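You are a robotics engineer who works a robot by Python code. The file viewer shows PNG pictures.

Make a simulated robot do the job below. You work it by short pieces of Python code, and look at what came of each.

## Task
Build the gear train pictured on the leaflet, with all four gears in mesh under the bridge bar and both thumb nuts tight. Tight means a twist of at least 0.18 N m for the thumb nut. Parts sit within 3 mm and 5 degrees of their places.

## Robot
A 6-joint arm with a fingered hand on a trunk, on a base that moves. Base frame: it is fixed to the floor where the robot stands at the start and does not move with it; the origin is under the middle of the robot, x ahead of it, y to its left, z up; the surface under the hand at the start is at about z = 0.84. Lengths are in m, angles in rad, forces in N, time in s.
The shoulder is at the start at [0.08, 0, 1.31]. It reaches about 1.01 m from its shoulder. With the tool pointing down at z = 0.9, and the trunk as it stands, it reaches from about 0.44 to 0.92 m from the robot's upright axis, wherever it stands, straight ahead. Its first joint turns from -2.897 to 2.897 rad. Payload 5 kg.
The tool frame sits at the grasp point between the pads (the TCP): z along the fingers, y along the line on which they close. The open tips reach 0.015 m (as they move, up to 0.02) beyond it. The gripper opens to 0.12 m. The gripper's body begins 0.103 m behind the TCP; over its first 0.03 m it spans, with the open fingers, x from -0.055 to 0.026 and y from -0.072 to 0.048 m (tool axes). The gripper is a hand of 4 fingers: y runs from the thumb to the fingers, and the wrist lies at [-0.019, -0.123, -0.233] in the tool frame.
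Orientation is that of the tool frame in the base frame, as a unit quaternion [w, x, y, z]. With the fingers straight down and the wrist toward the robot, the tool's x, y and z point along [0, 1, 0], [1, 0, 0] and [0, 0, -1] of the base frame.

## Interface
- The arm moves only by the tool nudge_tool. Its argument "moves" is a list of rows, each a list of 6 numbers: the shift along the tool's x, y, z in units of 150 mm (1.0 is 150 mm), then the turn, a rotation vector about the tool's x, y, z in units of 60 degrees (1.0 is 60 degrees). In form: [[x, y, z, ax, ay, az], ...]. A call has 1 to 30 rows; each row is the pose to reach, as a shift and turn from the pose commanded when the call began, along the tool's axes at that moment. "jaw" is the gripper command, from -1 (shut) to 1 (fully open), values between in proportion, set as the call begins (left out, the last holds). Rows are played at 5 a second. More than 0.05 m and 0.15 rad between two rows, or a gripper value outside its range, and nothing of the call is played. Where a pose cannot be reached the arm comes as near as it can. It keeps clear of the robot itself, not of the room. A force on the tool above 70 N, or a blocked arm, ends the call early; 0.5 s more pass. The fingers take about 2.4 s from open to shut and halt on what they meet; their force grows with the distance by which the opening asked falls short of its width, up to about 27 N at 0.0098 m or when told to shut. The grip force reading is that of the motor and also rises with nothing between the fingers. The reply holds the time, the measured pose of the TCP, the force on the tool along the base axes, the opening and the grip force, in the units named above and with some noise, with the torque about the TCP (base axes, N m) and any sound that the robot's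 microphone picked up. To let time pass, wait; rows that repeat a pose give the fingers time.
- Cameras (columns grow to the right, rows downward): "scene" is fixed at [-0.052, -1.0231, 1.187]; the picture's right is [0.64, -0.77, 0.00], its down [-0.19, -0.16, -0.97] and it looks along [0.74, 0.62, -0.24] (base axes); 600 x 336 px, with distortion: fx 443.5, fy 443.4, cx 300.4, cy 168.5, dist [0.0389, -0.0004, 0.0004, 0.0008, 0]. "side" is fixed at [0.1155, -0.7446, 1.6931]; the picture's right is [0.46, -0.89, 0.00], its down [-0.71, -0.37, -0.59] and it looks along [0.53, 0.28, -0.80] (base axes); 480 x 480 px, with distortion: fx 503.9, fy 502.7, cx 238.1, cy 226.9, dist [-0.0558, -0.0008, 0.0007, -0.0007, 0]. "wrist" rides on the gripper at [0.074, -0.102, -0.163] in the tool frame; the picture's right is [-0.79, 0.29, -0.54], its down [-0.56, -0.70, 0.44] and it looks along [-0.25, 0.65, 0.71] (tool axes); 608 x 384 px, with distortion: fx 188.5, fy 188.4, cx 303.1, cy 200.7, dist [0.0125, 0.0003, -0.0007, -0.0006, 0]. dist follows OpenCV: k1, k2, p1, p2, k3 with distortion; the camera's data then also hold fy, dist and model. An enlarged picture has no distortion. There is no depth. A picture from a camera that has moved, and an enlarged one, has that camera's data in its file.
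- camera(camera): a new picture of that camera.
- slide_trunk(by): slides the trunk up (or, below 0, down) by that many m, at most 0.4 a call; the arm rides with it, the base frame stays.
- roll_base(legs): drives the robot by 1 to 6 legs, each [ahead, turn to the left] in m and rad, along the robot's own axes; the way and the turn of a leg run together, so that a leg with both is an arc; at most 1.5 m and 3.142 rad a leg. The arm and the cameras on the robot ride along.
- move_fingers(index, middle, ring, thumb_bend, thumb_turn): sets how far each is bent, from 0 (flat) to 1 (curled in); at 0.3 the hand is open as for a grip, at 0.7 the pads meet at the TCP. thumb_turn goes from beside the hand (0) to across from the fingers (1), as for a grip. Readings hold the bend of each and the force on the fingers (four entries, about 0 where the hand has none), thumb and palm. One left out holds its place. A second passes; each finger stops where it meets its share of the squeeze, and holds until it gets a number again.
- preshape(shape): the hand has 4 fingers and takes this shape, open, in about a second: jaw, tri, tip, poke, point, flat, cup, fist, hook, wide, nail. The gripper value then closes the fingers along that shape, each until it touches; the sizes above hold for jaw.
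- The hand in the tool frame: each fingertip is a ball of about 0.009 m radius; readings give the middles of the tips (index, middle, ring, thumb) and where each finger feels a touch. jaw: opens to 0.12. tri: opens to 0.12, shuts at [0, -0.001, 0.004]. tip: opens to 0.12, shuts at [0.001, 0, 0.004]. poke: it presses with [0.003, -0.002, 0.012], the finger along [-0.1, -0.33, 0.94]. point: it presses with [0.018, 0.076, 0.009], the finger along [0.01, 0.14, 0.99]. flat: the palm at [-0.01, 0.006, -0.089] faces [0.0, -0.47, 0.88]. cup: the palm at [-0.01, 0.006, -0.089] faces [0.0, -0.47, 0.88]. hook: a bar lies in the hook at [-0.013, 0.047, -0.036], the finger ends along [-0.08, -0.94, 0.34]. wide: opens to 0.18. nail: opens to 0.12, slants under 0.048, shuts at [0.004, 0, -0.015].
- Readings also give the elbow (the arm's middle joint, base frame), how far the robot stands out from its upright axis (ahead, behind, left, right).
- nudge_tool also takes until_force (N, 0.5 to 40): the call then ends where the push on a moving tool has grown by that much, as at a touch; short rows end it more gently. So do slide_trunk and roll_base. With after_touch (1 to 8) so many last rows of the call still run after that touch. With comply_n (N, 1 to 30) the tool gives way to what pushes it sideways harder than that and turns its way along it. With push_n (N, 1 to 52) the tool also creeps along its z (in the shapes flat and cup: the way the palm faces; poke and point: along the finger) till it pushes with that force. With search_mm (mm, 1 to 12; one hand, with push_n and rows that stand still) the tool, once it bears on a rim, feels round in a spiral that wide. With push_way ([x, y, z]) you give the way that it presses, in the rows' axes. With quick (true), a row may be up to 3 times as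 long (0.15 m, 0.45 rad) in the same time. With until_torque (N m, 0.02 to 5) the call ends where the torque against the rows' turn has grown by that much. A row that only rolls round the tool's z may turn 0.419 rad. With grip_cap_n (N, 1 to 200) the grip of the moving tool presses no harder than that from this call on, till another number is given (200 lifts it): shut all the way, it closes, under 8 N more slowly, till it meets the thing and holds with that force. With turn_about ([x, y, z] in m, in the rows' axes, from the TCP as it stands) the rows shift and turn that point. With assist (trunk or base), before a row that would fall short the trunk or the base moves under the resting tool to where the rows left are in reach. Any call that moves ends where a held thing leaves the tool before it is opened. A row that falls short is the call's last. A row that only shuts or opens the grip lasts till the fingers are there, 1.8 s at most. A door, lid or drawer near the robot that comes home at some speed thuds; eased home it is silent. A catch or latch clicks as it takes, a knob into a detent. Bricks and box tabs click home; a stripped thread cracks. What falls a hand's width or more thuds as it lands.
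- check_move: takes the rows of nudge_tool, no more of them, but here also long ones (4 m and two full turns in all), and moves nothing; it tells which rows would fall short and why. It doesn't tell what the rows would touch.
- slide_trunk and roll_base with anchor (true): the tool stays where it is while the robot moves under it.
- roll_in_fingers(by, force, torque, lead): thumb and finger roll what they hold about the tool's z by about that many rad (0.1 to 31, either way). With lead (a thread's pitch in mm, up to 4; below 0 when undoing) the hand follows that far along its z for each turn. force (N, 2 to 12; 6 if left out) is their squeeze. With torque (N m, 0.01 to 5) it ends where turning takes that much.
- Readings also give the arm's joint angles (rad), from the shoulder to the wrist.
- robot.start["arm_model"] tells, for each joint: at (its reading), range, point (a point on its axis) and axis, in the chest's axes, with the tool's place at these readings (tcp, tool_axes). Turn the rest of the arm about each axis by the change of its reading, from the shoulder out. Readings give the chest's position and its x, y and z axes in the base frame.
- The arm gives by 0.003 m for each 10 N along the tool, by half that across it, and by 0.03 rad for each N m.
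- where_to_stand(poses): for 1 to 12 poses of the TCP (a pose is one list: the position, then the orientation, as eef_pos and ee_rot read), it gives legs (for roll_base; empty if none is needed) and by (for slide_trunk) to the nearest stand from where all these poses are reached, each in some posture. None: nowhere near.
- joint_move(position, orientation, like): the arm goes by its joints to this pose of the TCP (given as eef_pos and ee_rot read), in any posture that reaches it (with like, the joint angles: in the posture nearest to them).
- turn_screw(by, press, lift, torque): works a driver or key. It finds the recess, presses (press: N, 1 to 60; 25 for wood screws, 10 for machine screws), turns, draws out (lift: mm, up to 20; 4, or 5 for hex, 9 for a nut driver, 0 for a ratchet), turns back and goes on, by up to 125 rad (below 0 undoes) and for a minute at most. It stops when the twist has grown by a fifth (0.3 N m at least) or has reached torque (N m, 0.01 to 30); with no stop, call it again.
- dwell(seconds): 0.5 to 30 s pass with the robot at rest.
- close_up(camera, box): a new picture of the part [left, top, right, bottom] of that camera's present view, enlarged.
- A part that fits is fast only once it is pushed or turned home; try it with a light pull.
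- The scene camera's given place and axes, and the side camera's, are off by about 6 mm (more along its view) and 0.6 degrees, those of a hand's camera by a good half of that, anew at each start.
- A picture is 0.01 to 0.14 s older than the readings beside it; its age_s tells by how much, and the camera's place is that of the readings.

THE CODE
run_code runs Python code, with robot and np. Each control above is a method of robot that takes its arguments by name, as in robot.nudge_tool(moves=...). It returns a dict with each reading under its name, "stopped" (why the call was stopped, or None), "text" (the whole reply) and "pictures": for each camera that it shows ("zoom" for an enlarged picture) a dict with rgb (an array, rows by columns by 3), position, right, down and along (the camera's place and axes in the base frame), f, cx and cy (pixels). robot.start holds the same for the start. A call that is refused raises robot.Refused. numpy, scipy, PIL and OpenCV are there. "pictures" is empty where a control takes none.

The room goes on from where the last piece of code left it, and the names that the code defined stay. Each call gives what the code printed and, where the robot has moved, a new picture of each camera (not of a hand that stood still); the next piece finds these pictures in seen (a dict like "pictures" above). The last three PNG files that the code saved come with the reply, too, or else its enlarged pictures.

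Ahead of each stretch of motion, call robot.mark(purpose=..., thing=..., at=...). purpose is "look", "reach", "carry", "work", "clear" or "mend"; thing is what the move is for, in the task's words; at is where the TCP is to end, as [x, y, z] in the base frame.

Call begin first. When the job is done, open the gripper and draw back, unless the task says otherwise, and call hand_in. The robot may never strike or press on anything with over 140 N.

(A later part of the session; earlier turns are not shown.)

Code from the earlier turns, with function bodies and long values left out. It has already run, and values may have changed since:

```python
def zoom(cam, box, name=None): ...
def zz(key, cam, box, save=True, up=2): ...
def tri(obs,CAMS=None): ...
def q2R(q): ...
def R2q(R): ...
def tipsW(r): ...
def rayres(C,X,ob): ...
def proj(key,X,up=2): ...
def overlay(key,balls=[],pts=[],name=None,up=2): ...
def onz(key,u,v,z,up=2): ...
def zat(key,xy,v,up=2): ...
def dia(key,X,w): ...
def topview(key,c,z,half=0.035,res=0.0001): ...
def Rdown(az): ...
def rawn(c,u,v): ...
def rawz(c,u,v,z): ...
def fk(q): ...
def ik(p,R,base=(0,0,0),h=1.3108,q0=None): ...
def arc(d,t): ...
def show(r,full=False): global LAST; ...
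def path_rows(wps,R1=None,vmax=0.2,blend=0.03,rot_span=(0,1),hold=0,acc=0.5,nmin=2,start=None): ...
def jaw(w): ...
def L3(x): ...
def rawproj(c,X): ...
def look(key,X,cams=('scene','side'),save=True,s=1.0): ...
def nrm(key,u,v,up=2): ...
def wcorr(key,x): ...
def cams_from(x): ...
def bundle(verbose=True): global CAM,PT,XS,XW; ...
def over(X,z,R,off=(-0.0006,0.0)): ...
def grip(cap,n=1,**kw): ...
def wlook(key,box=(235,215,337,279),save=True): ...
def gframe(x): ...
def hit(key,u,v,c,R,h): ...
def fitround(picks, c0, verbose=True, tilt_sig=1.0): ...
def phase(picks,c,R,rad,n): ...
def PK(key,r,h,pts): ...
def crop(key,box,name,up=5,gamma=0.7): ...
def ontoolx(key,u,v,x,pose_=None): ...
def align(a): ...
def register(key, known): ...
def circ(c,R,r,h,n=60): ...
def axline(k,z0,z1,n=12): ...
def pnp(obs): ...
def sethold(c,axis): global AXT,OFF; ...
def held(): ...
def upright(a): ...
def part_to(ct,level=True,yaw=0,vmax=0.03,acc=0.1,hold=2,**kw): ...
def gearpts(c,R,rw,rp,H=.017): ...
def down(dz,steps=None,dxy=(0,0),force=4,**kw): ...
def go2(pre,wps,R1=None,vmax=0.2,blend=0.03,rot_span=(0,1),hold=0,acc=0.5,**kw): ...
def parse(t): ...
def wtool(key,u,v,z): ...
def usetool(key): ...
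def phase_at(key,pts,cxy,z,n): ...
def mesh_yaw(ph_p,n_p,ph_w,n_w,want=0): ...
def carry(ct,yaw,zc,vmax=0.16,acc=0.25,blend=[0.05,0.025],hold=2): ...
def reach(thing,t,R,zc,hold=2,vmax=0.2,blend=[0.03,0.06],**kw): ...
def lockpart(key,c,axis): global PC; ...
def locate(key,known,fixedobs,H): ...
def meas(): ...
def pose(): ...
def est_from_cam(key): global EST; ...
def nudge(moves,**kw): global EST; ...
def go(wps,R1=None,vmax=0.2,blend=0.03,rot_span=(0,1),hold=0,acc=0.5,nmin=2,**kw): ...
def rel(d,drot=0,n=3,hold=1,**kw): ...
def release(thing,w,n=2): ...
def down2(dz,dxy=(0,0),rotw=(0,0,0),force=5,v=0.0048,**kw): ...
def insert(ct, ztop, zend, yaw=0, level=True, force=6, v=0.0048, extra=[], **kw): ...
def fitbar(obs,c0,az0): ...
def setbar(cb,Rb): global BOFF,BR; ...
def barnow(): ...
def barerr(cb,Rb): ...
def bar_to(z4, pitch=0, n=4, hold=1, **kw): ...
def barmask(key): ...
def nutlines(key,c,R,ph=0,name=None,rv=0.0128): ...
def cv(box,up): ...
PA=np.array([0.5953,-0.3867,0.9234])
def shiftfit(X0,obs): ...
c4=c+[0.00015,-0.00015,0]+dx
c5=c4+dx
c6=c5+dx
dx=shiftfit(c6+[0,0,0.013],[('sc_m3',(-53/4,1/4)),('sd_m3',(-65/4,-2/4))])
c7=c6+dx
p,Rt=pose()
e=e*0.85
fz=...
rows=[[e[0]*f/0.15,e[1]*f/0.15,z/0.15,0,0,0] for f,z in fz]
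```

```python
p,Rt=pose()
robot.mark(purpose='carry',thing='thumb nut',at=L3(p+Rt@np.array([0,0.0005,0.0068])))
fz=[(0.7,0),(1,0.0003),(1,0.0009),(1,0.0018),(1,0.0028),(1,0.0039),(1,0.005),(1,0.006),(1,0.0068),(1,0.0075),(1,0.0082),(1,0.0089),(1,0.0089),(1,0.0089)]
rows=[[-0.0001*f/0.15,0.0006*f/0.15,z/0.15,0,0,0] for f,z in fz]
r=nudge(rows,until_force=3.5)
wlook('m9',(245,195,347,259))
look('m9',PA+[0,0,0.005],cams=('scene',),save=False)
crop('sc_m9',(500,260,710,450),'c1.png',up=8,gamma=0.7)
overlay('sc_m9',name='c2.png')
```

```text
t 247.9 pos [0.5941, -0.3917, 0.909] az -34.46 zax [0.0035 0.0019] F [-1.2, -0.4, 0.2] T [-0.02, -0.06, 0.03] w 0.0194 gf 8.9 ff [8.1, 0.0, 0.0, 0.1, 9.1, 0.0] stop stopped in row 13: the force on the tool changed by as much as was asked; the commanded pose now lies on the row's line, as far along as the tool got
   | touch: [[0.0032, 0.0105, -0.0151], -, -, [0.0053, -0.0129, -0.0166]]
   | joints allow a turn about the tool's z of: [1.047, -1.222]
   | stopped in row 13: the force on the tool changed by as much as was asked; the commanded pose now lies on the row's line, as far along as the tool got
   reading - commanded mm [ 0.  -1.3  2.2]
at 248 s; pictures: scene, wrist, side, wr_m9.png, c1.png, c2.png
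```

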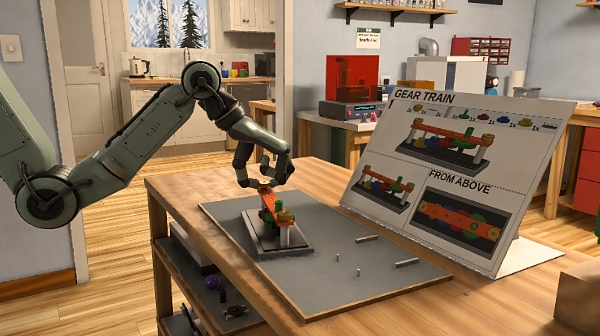

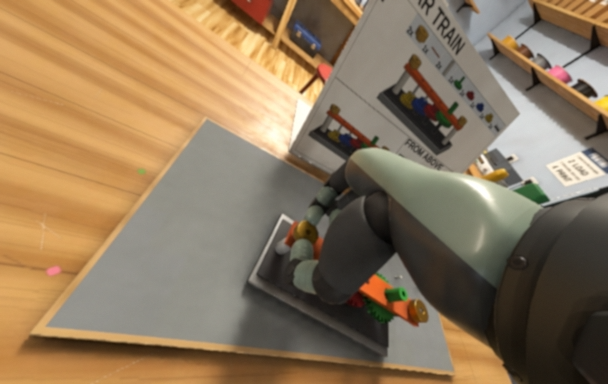

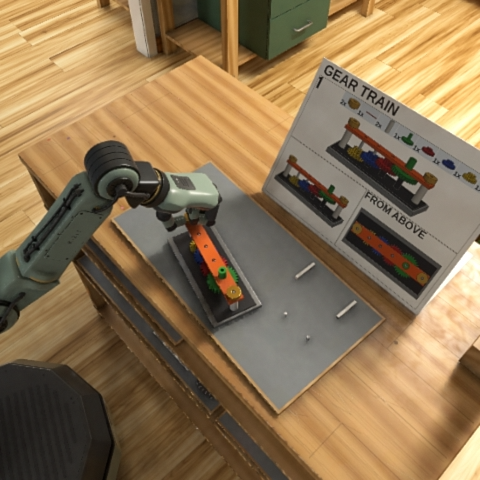

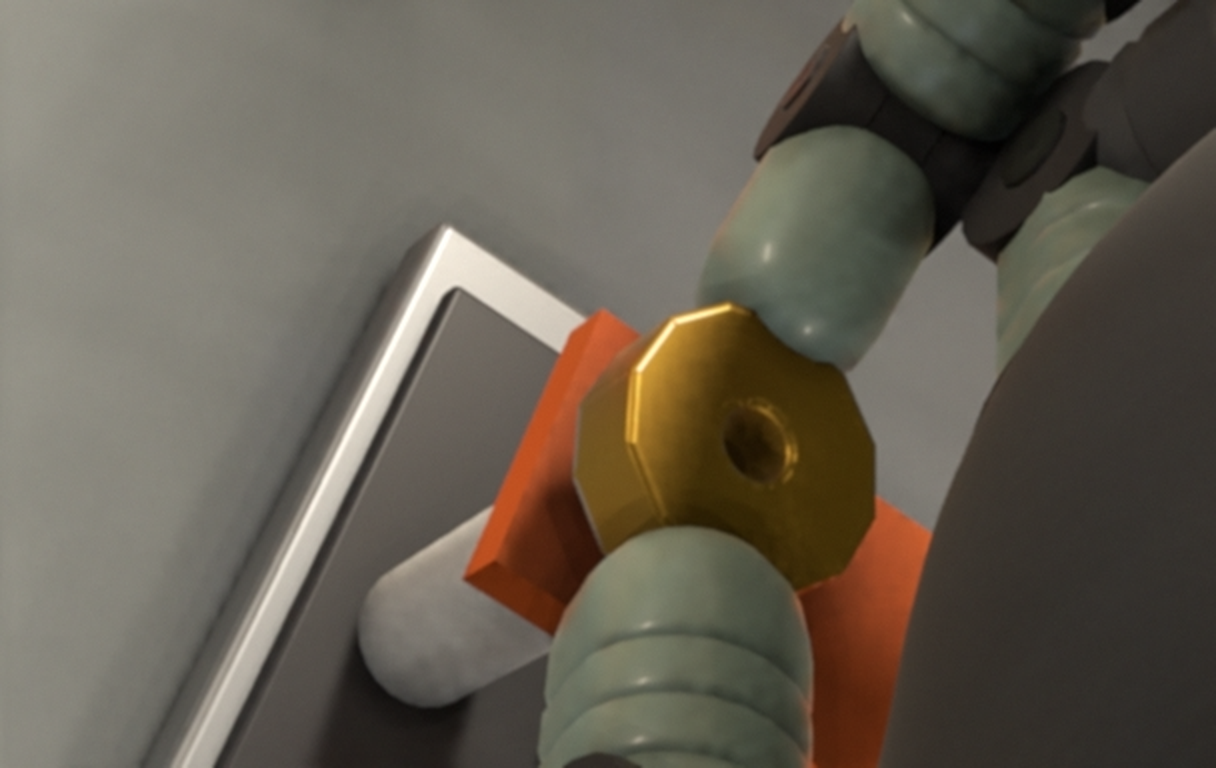

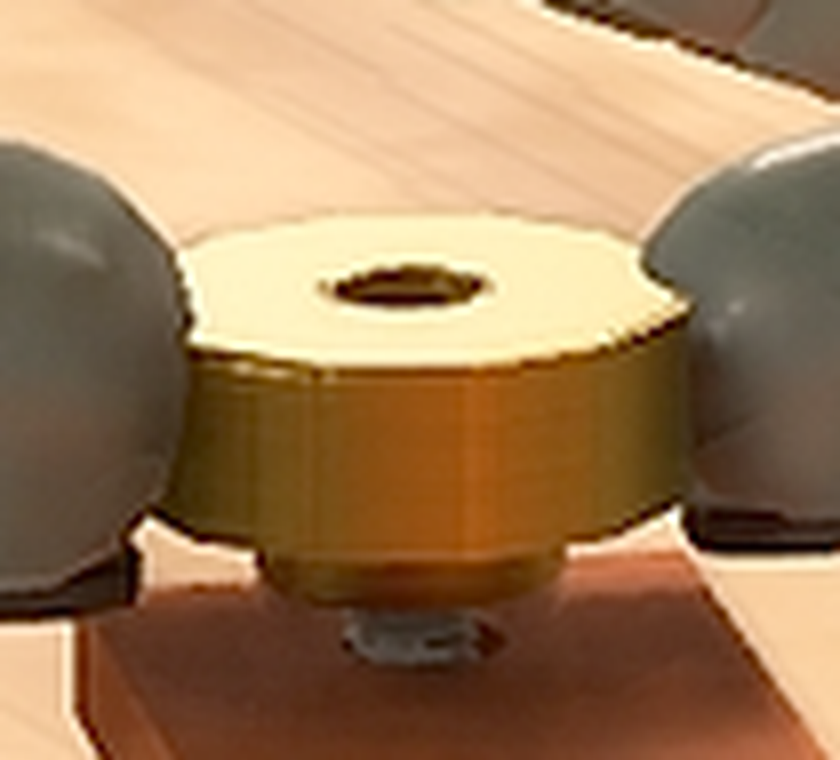

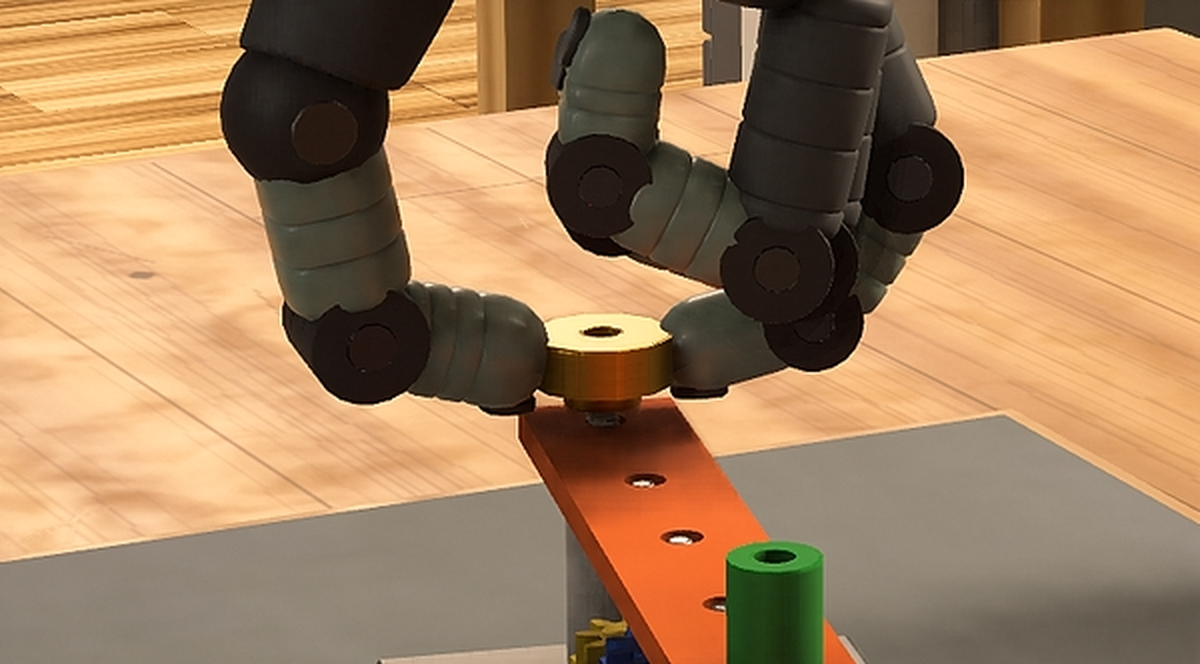

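```python
robot.mark(purpose='work',thing='thumb nut',at=L3(pose()[0]+[0,0,-0.003]))
r=robot.roll_in_fingers(by=18.5,lead=0.85,force=6,torque=0.1)
show(r); print(r['text']); EST=meas()
wlook('m10',(245,195,347,259))
look('m10',PA+[0,0,0.005],cams=('scene',),save=False)
crop('sc_m10',(460,300,750,470),'c1.png',up=8,gamma=0.7)
overlay('sc_m10',name='c2.png')
```

```text
t 307.2 pos [0.5941, -0.3904, 0.9067] az -34.46 zax [0.0008 0.0027] F [-0.3, 0.4, -0.8] T [0.02, 0.03, -0.01] w 0.0271 gf 0.1 ff [0.0, 0.0, 0.1, 0.0, 0.1, 0.0] stop None
   | fingers rolled: 17.959
   | strokes: 30
time: 307.2
eef_pos: [0.5941, -0.3904, 0.9067]
ee_rot: [-0.001, 0.885, 0.466, 0.001]
force: [-0.3, 0.4, -0.8]
torque: [0.02, 0.03, -0.01]
grip_width: 0.0271
grip_force: 0.1
shape: nail
bend: [0.72, 0.95, 0.97, 0.48, 1.0]
finger forces: [0.0, 0.0, 0.1, 0.0, 0.1, 0.0]
fingertips: [[0.0034, 0.0222, -0.0151], [-0.011, -0.0026, -0.0597], [-0.0332, -0.007, -0.0696], [0.0037, -0.023, -0.0171]]
joint angles: [-0.031, 0.295, 0.0, 2.04, 0.033, -1.691, -0.035]
elbow: [0.2649, -0.171, 0.932]
trunk travel left (down, up): [-0.589, 0.251]
robot x, y, heading: [0.0785, -0.0255, -0.68]
stands out: [0.7, 0.296, 0.338, 0.338]
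chest position: [0.079, -0.0277, 1.3102]
chest axes: [[0.775, -0.632, 0.0], [0.632, 0.775, 0.0], [0.0, 0.0, 1.0]]
fingers rolled: 17.959
strokes: 30
at 307 s; pictures: scene, wrist, side, wr_m10.png, c1.png, c2.png
```

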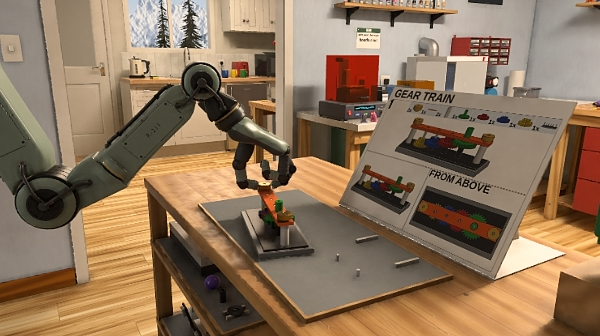

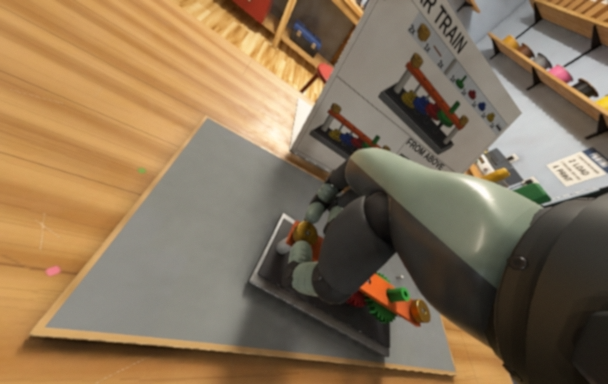

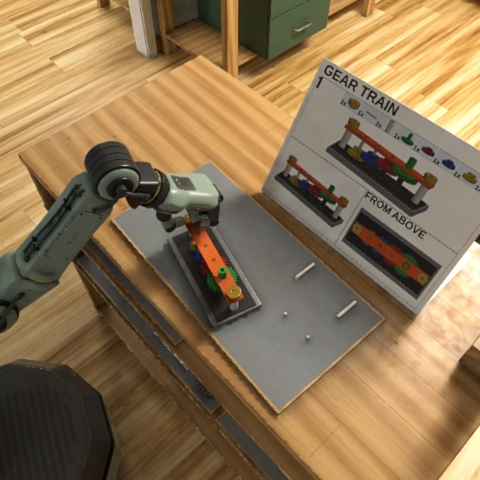

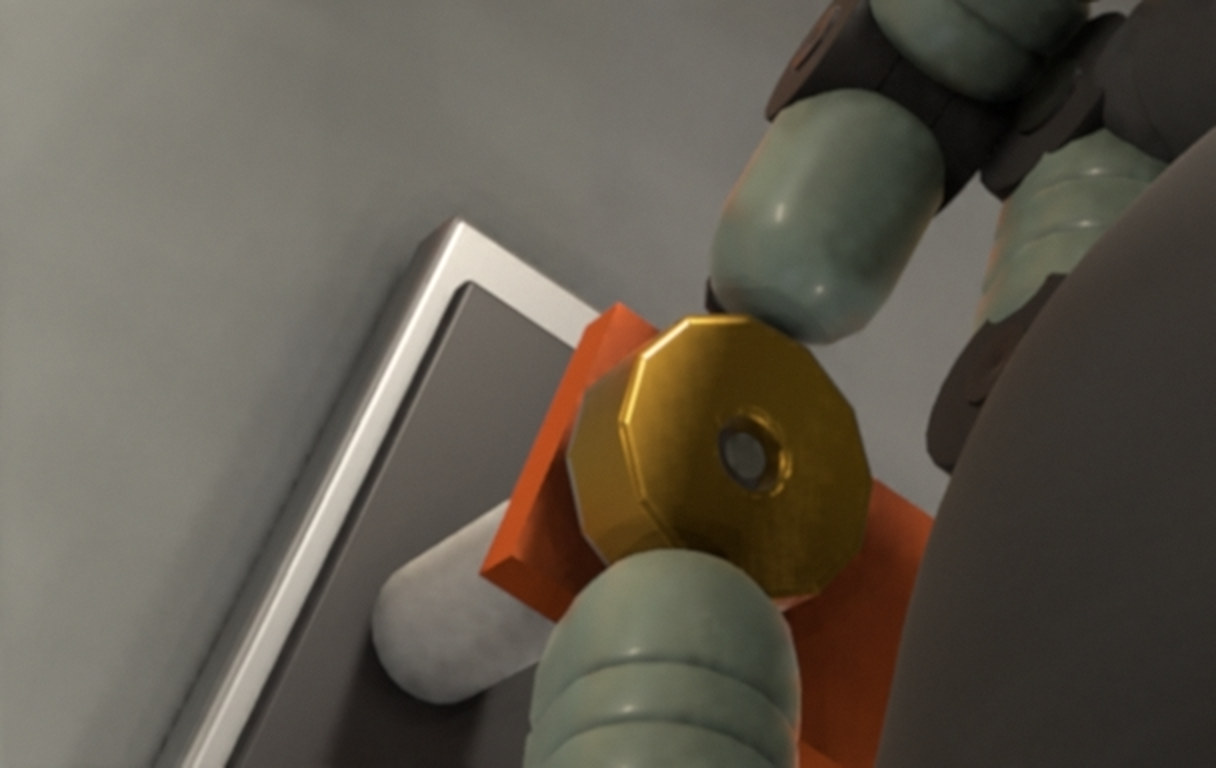

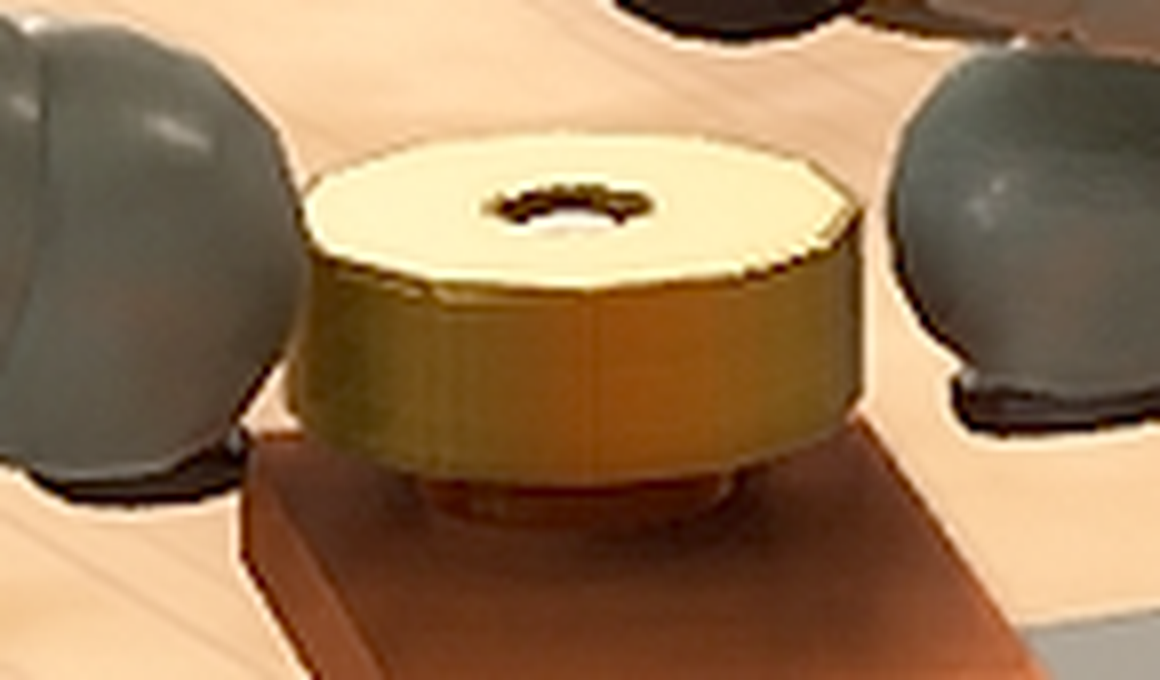

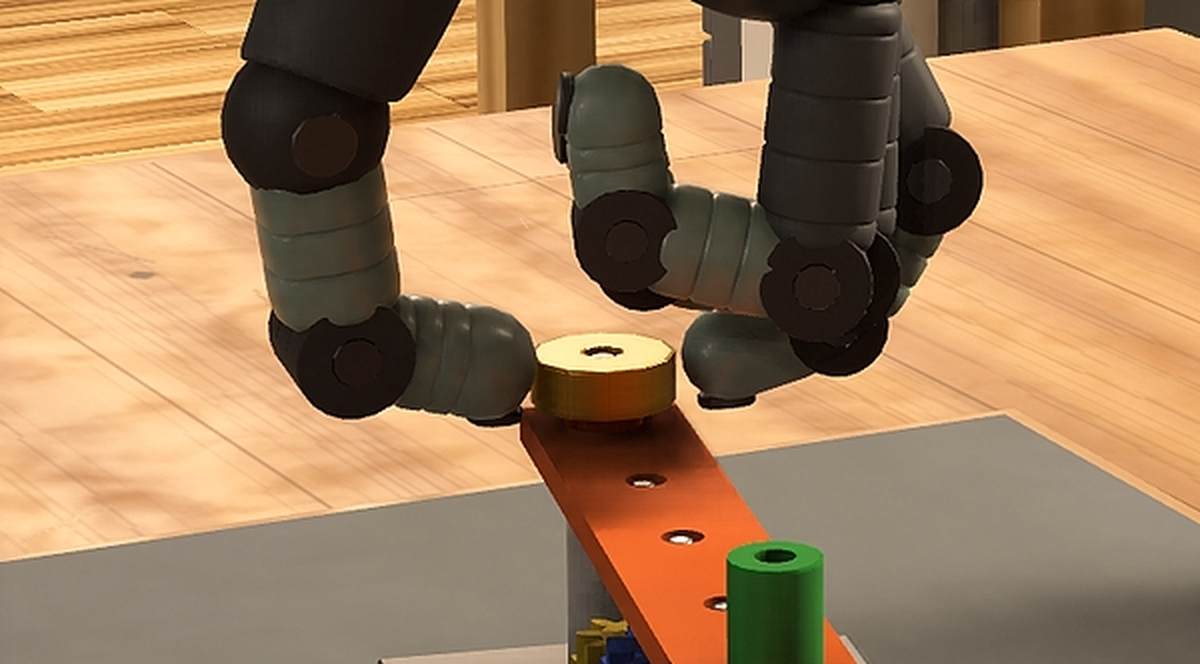

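```python
robot.mark(purpose='work',thing='thumb nut',at=L3(pose()[0]+[0,0,-0.001]))
r=robot.roll_in_fingers(by=4.5,lead=1.4,force=8,torque=0.1)
show(r); print(r['text']); EST=meas()
wlook('m11',(245,195,347,259))
look('m11',PA+[0,0,0.005],cams=('scene',),save=False)
crop('sc_m11',(460,300,750,470),'c1.png',up=8,gamma=0.7)
```

```text
t 349.6 pos [0.5985, -0.3853, 0.9044] az -68.69 zax [0.02   0.0017] F [-0.7, 0.1, 0.4] T [0.0, -0.01, -0.01] w 0.0266 gf 0.1 ff [0.0, 0.0, 0.2, 0.0, 0.0, 0.1] stop the twist at the wrist rose to the torque asked for
   | mean force: [0.2, 0.15, 0.17]
   | fingers rolled: 3.072
   | strokes: 7
   | stopped: the twist at the wrist rose to the torque asked for
time: 349.6
eef_pos: [0.5985, -0.3853, 0.9044]
ee_rot: [0.001, 0.983, 0.185, 0.01]
force: [-0.7, 0.1, 0.4]
mean force: [0.2, 0.15, 0.17]
torque: [0.0, -0.01, -0.01]
grip_width: 0.0266
grip_force: 0.1
shape: nail
bend: [0.71, 0.93, 0.95, 0.48, 1.0]
finger forces: [0.0, 0.0, 0.2, 0.0, 0.0, 0.1]
fingertips: [[0.0036, 0.0222, -0.0152], [-0.0108, -0.004, -0.0568], [-0.0332, -0.0081, -0.0661], [0.0023, -0.0239, -0.0158]]
joint angles: [-0.213, 0.314, 0.0, 2.002, -0.412, -1.77, 0.538]
elbow: [0.2861, -0.1522, 0.9322]
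trunk travel left (down, up): [-0.589, 0.251]
robot x, y, heading: [0.0785, -0.0255, -0.68]
stands out: [0.699, 0.296, 0.338, 0.338]
chest position: [0.079, -0.0276, 1.3102]
chest axes: [[0.7749, -0.6321, -0.0001], [0.6321, 0.7749, 0.0], [0.0001, 0.0, 1.0]]
fingers rolled: 3.072
strokes: 7
stopped: the twist at the wrist rose to the torque asked for
at 350 s; pictures: scene, wrist, side, wr_m11.png, c1.png
```

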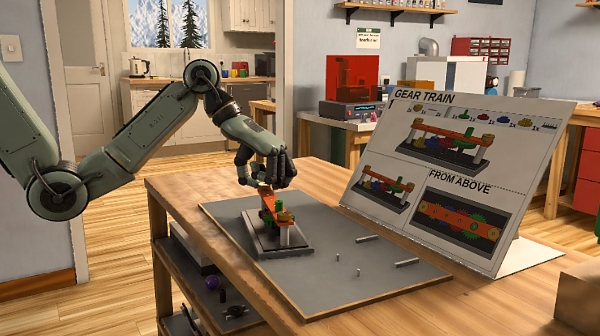

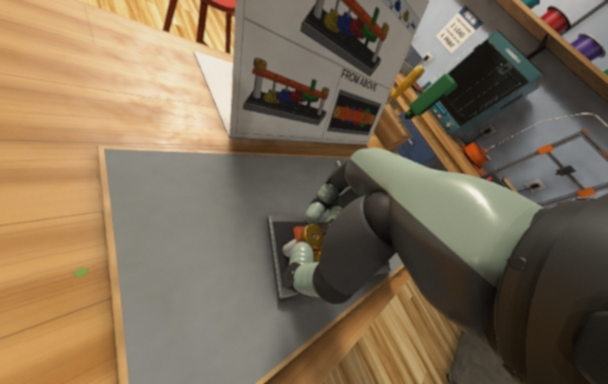

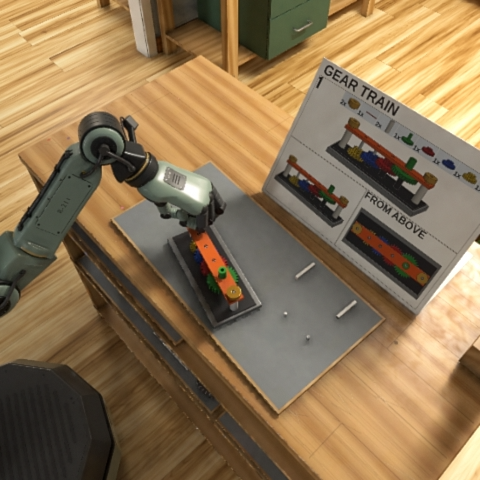

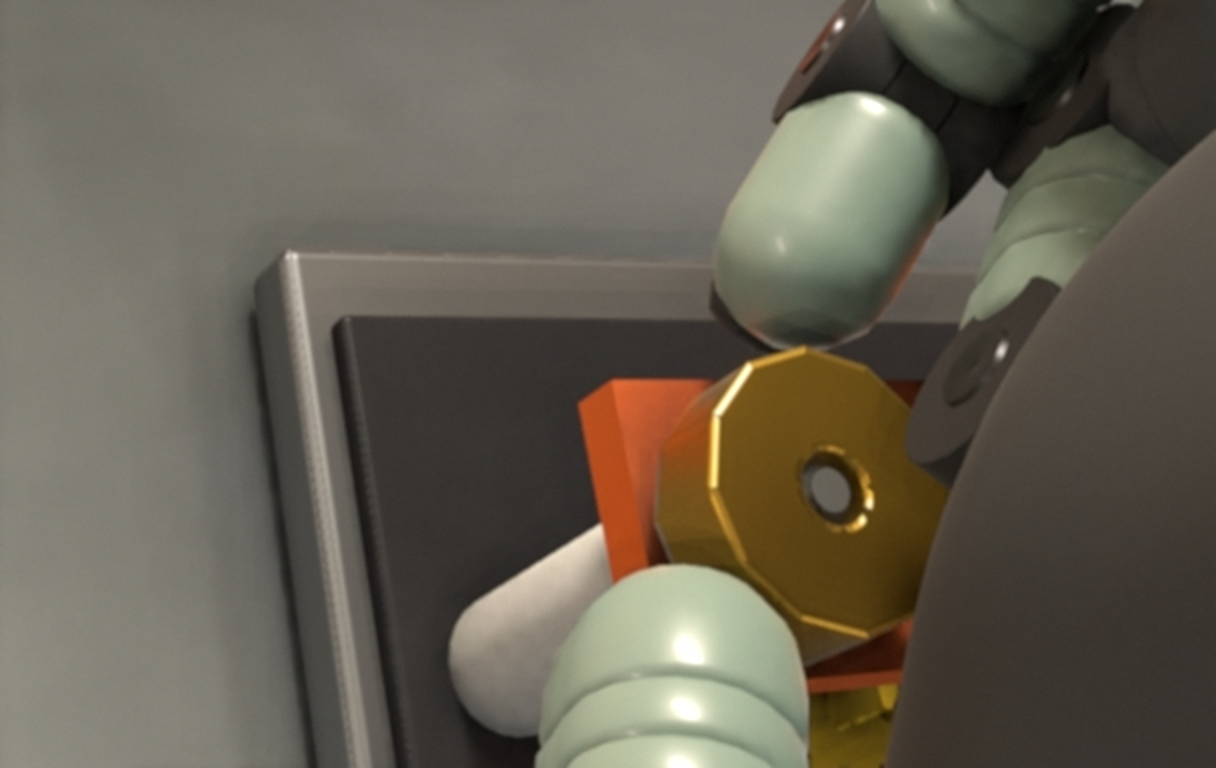

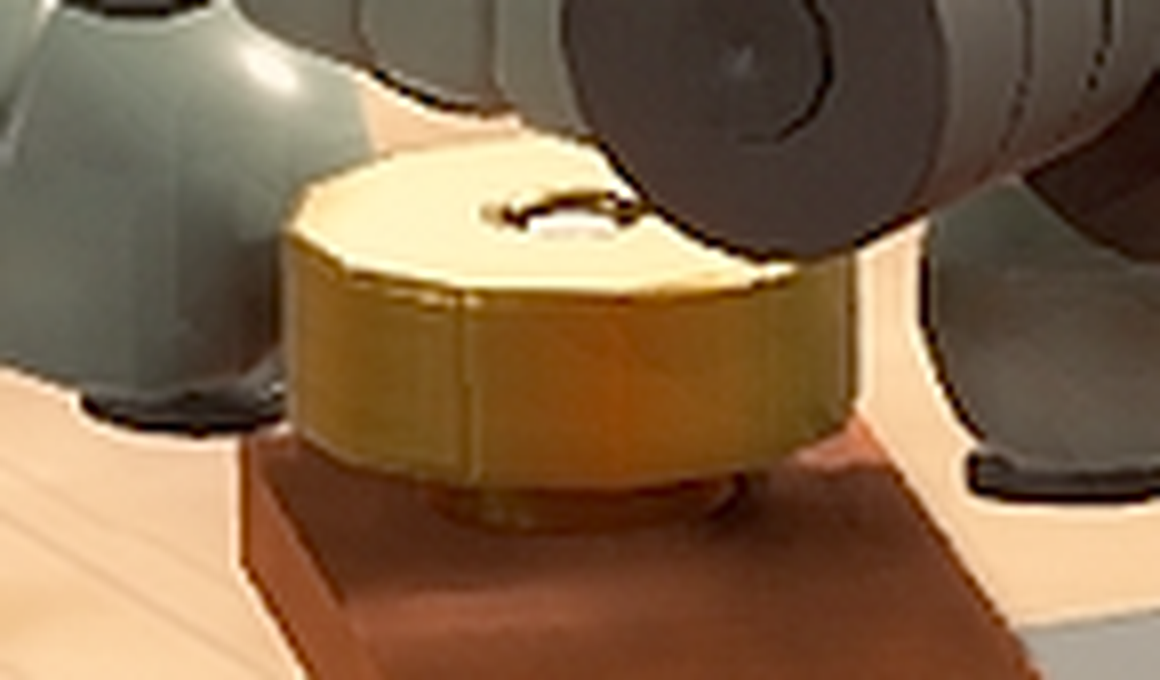

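```python
print(wtool('wr_m10',755,452,-0.0175), wtool('wr_m11',836,489,-0.0196), wtool('wr_m11',836,489,-0.0188))
p,Rt=pose(); nt=wtool('wr_m11',836,489,-0.0192); nw=p+Rt@nt; print('nut top',nw)
R1=Rdown(-30); tgt=nw-R1@np.array([0.0036,-0.0006,-0.0180]); print(tgt)
robot.mark(purpose='reach',thing='thumb nut',at=L3(tgt))
rows=path_rows([tgt],R1,0.03,0.03,(0.0,1.0),2,0.1,3)
rows=np.array(rows); 
# rise first, so the nails are over the bar's top before they swing
n=len(rows); zf=rows[-1,2]; rows[:,2]=zf*np.clip((np.arange(n)+1)/2,0,1)
print(n, robot.check_move(moves=rows.tolist())['text'][:200])
r=nudge(rows.tolist(),jaw=jaw(0.033))
wlook('m12',(245,195,347,259))
look('m12',PA+[0,0,0.005],cams=('scene',),save=False)
crop('sc_m12',(460,300,750,470),'c1.png',up=8,gamma=0.7)
```

```text
[ 0.0029 -0.0003 -0.0175] [-0.0045 -0.0003 -0.0196] [-0.0049  0.0002 -0.0188]
nut top [ 0.5937 -0.387   0.9235]
[ 0.5924 -0.3904  0.9055]
11 every row is in reach
fingertips at the last pose, as now bent (base frame): [[0.615, -0.399, 0.921], [0.584, -0.398, 0.962], [0.569, -0.415, 0.972], [0.574, -0.376, 0.922]]
t 351.8 pos [0.5943, -0.3905, 0.9069] az -30.15 zax [ 0.0057 -0.0059] F [0.1, 0.3, -0.4] T [-0.01, -0.01, 0.01] w 0.0325 gf 0.0 ff [0.1, 0.1, 0.0, 0.1, 0.0, 0.1] stop None
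   | mean force: [0.39, -0.32, 0.11]
   | joints allow a turn about the tool's z of: [1.222, -1.222]
   reading - commanded mm [ 1.9 -0.1  1.4]
at 352 s; pictures: scene, wrist, side, wr_m12.png, c1.png
```

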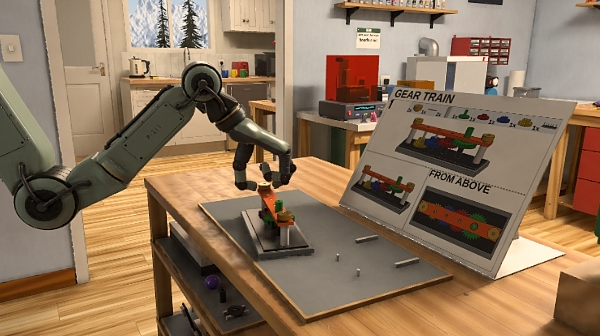

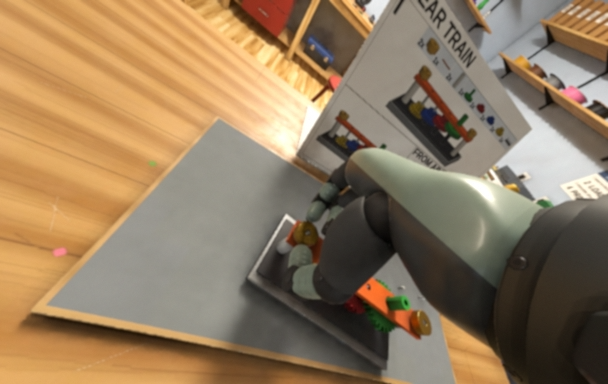

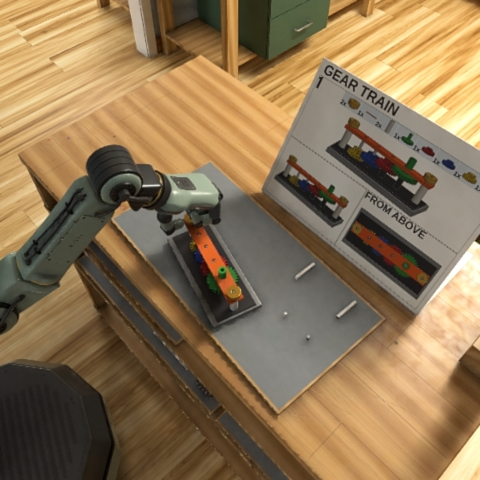

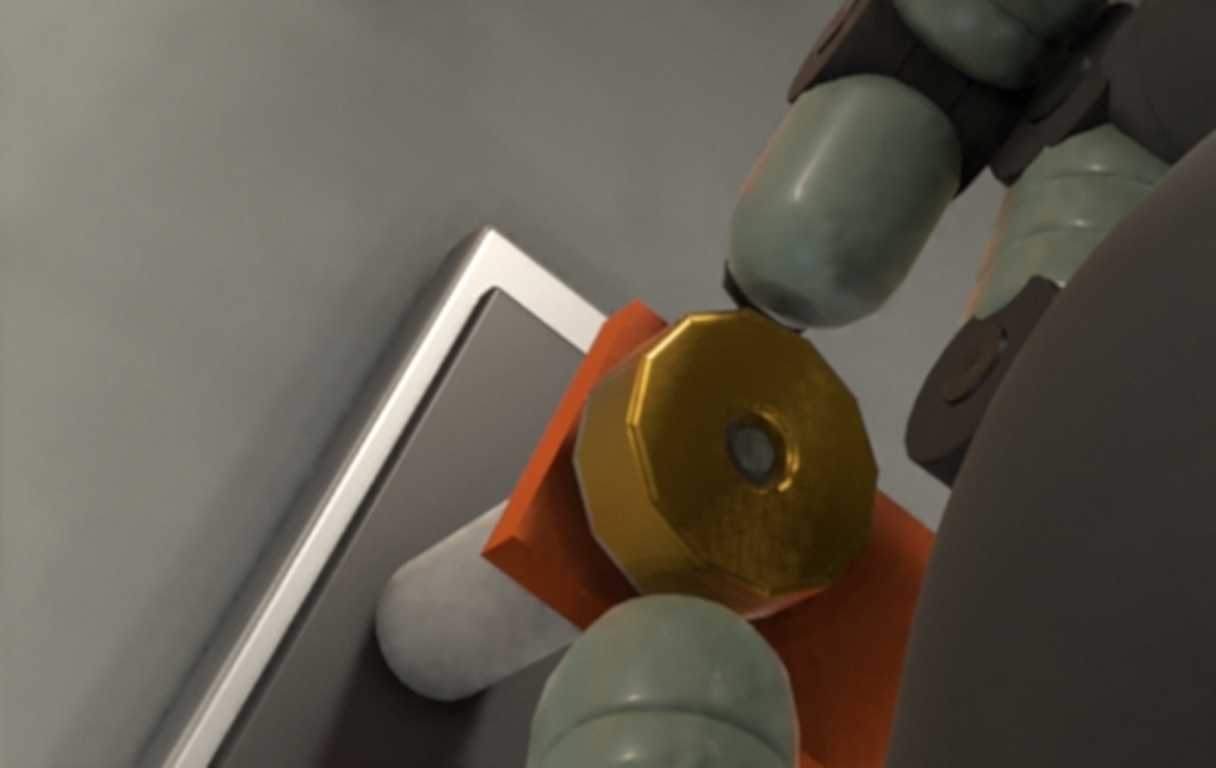

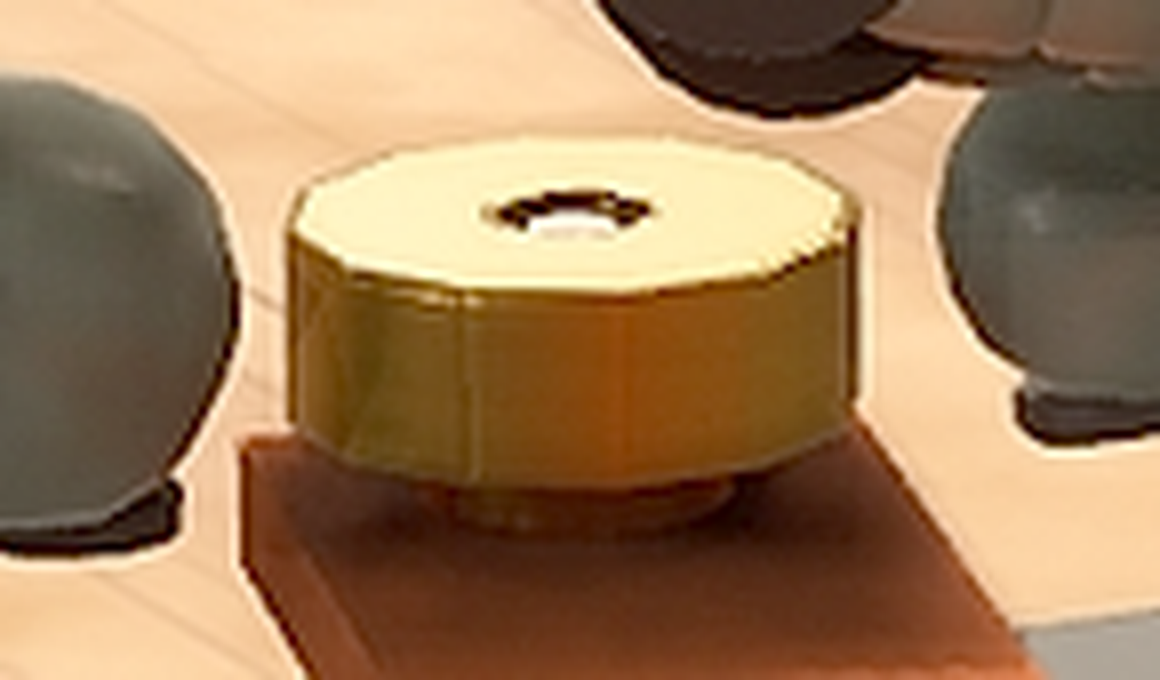

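```python
print(wtool('wr_m12',760,451,-0.0185))
robot.mark(purpose='work',thing='thumb nut',at=L3(pose()[0]+[0,0,0.0008]))
rows=[[-0.0003*f/0.15,0,-0.0008*f/0.15,0,0,0] for f in (0.8,1,1,1,1,1)]
r=nudge(rows,jaw=-1,grip_cap_n=24)
wlook('m13',(245,195,347,259))
look('m13',PA+[0,0,0.005],cams=('scene',),save=False)
crop('sc_m13',(460,300,750,470),'c1.png',up=8,gamma=0.7)
```

```text
[ 0.0029 -0.0007 -0.0185]
t 354.4 pos [0.5924, -0.3922, 0.9066] az -30.25 zax [ 0.0047 -0.0042] F [2.1, 1.8, -1.6] T [-0.02, 0.01, -0.01] w 0.0186 gf 23.8 ff [22.2, 0.0, 0.0, 0.0, 19.7, 0.0] stop None
   | mean force: [0.55, 0.62, -0.04]
   | touch: [[0.0043, 0.012, -0.0148], -, -, [0.0032, -0.0114, -0.0172]]
   | joints allow a turn about the tool's z of: [1.222, -1.222]
   reading - commanded mm [-0.3 -1.5 -0.3]
at 354 s; pictures: scene, wrist, side, wr_m13.png, c1.png
```

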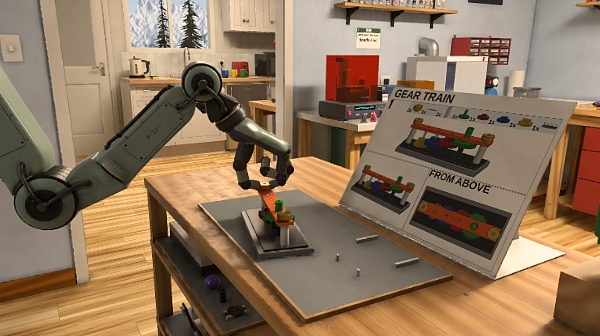

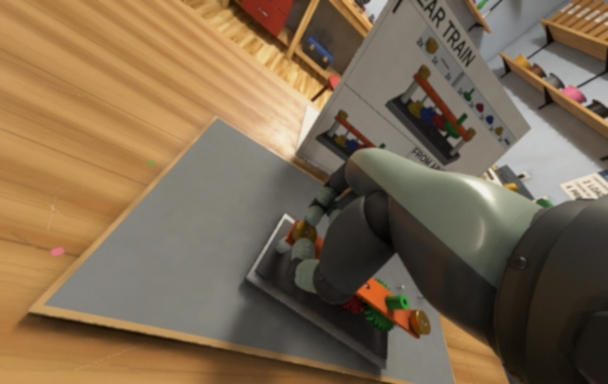

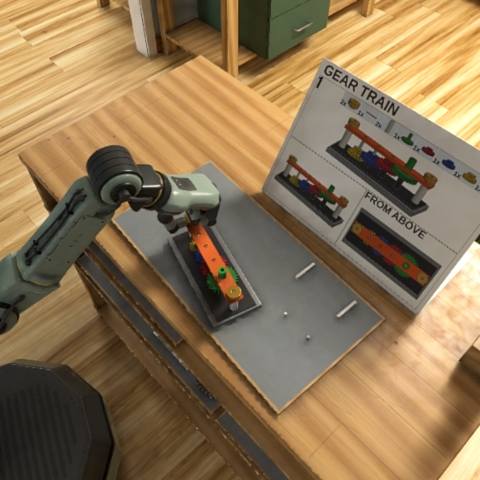

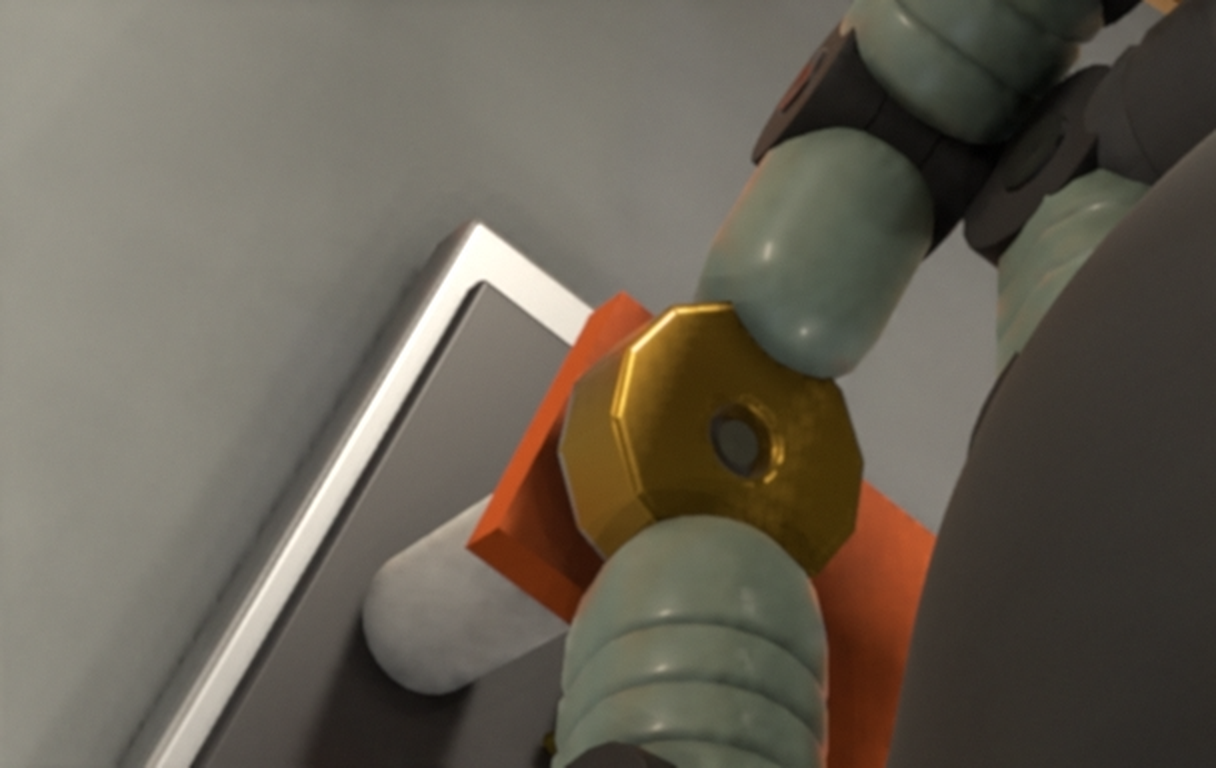

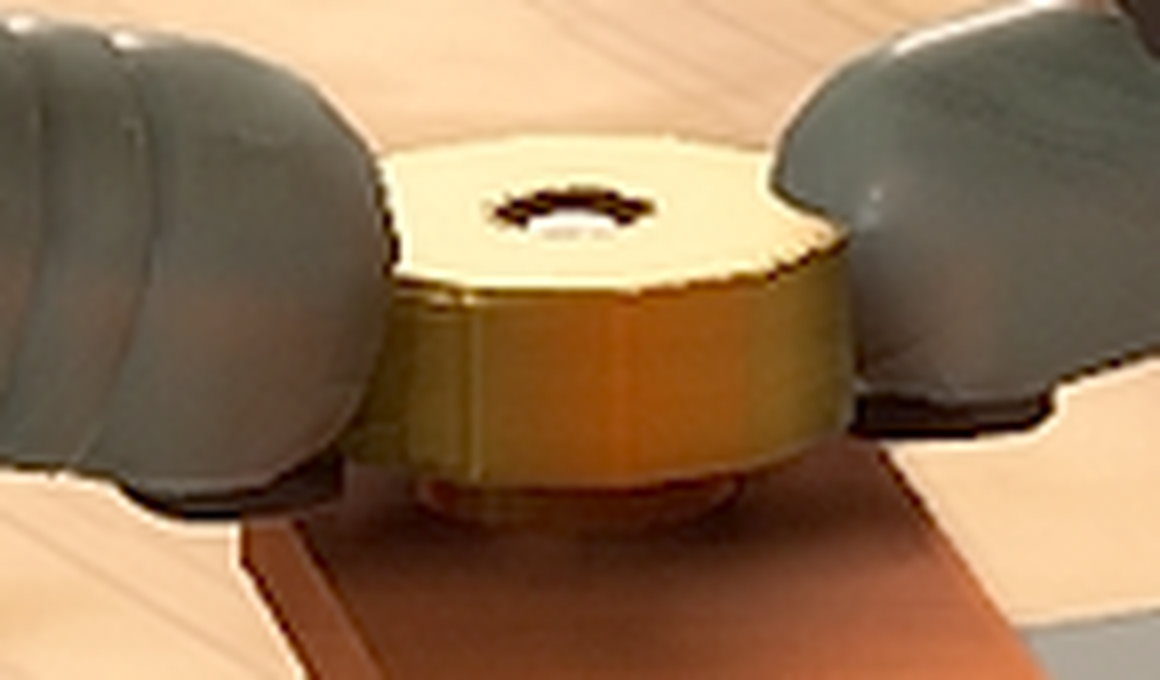

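```python
robot.mark(purpose='work',thing='thumb nut',at=L3(pose()[0]))
rows=[[0,0,0,0,0,a/(np.pi/3)] for a in np.arange(1,29)*0.028]
r=robot.nudge_tool(moves=rows,until_torque=0.22,turn_about=[0.0040,0.0,0.0])
show(r); print(r['text']); EST=meas()
wlook('m14',(245,195,347,259))
look('m14',PA+[0,0,0.005],cams=('scene',),save=False)
crop('sc_m14',(460,300,750,470),'c1.png',up=8,gamma=0.7)
```

```text
t 358.8 pos [0.5919, -0.3907, 0.9074] az -49.14 zax [0. 0.] F [0.6, 0.2, 1.1] T [-0.01, -0.02, 0.17] w 0.0179 gf 24.1 ff [24.2, 0.0, 0.0, 0.0, 23.1, 0.0] stop stopped in row 14: the torque grew by the amount asked; the commanded pose is now the measured one
   | touch: [[0.0028, 0.0113, -0.0152], -, -, [0.0031, -0.0128, -0.0171]]
   | joints allow a turn about the tool's z of: [0.873, -1.571]
   | stopped in row 14: the torque grew by the amount asked; the commanded pose is now the measured one
time: 358.8
eef_pos: [0.5919, -0.3907, 0.9074]
ee_rot: [0.0, 0.937, 0.349, 0.0]
force: [0.6, 0.2, 1.1]
torque: [-0.01, -0.02, 0.17]
grip_width: 0.0179
grip_force: 24.1
shape: nail
bend: [0.73, 1.0, 1.0, 0.48, 1.0]
finger forces: [24.2, 0.0, 0.0, 0.0, 23.1, 0.0]
fingertips: [[0.004, 0.0173, -0.0146], [-0.0106, -0.0032, -0.0684], [-0.0326, -0.005, -0.078], [0.0019, -0.0196, -0.0169]]
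touch: [[0.0028, 0.0113, -0.0152], -, -, [0.0031, -0.0128, -0.0171]]
joint angles: [-0.108, 0.29, 0.0, 2.049, -0.169, -1.71, 0.201]
elbow: [0.2707, -0.1628, 0.9282]
joints allow a turn about the tool's z of: [0.873, -1.571]
trunk travel left (down, up): [-0.589, 0.251]
robot x, y, heading: [0.0784, -0.0255, -0.68]
stands out: [0.697, 0.296, 0.338, 0.338]
chest position: [0.0787, -0.0281, 1.3103]
chest axes: [[0.7748, -0.6323, -0.0001], [0.6323, 0.7748, 0.0004], [-0.0002, -0.0004, 1.0]]
stopped in row 14: the torque grew by the amount asked; the commanded pose is now the measured one
at 359 s; pictures: scene, wrist, side, wr_m14.png, c1.png
```

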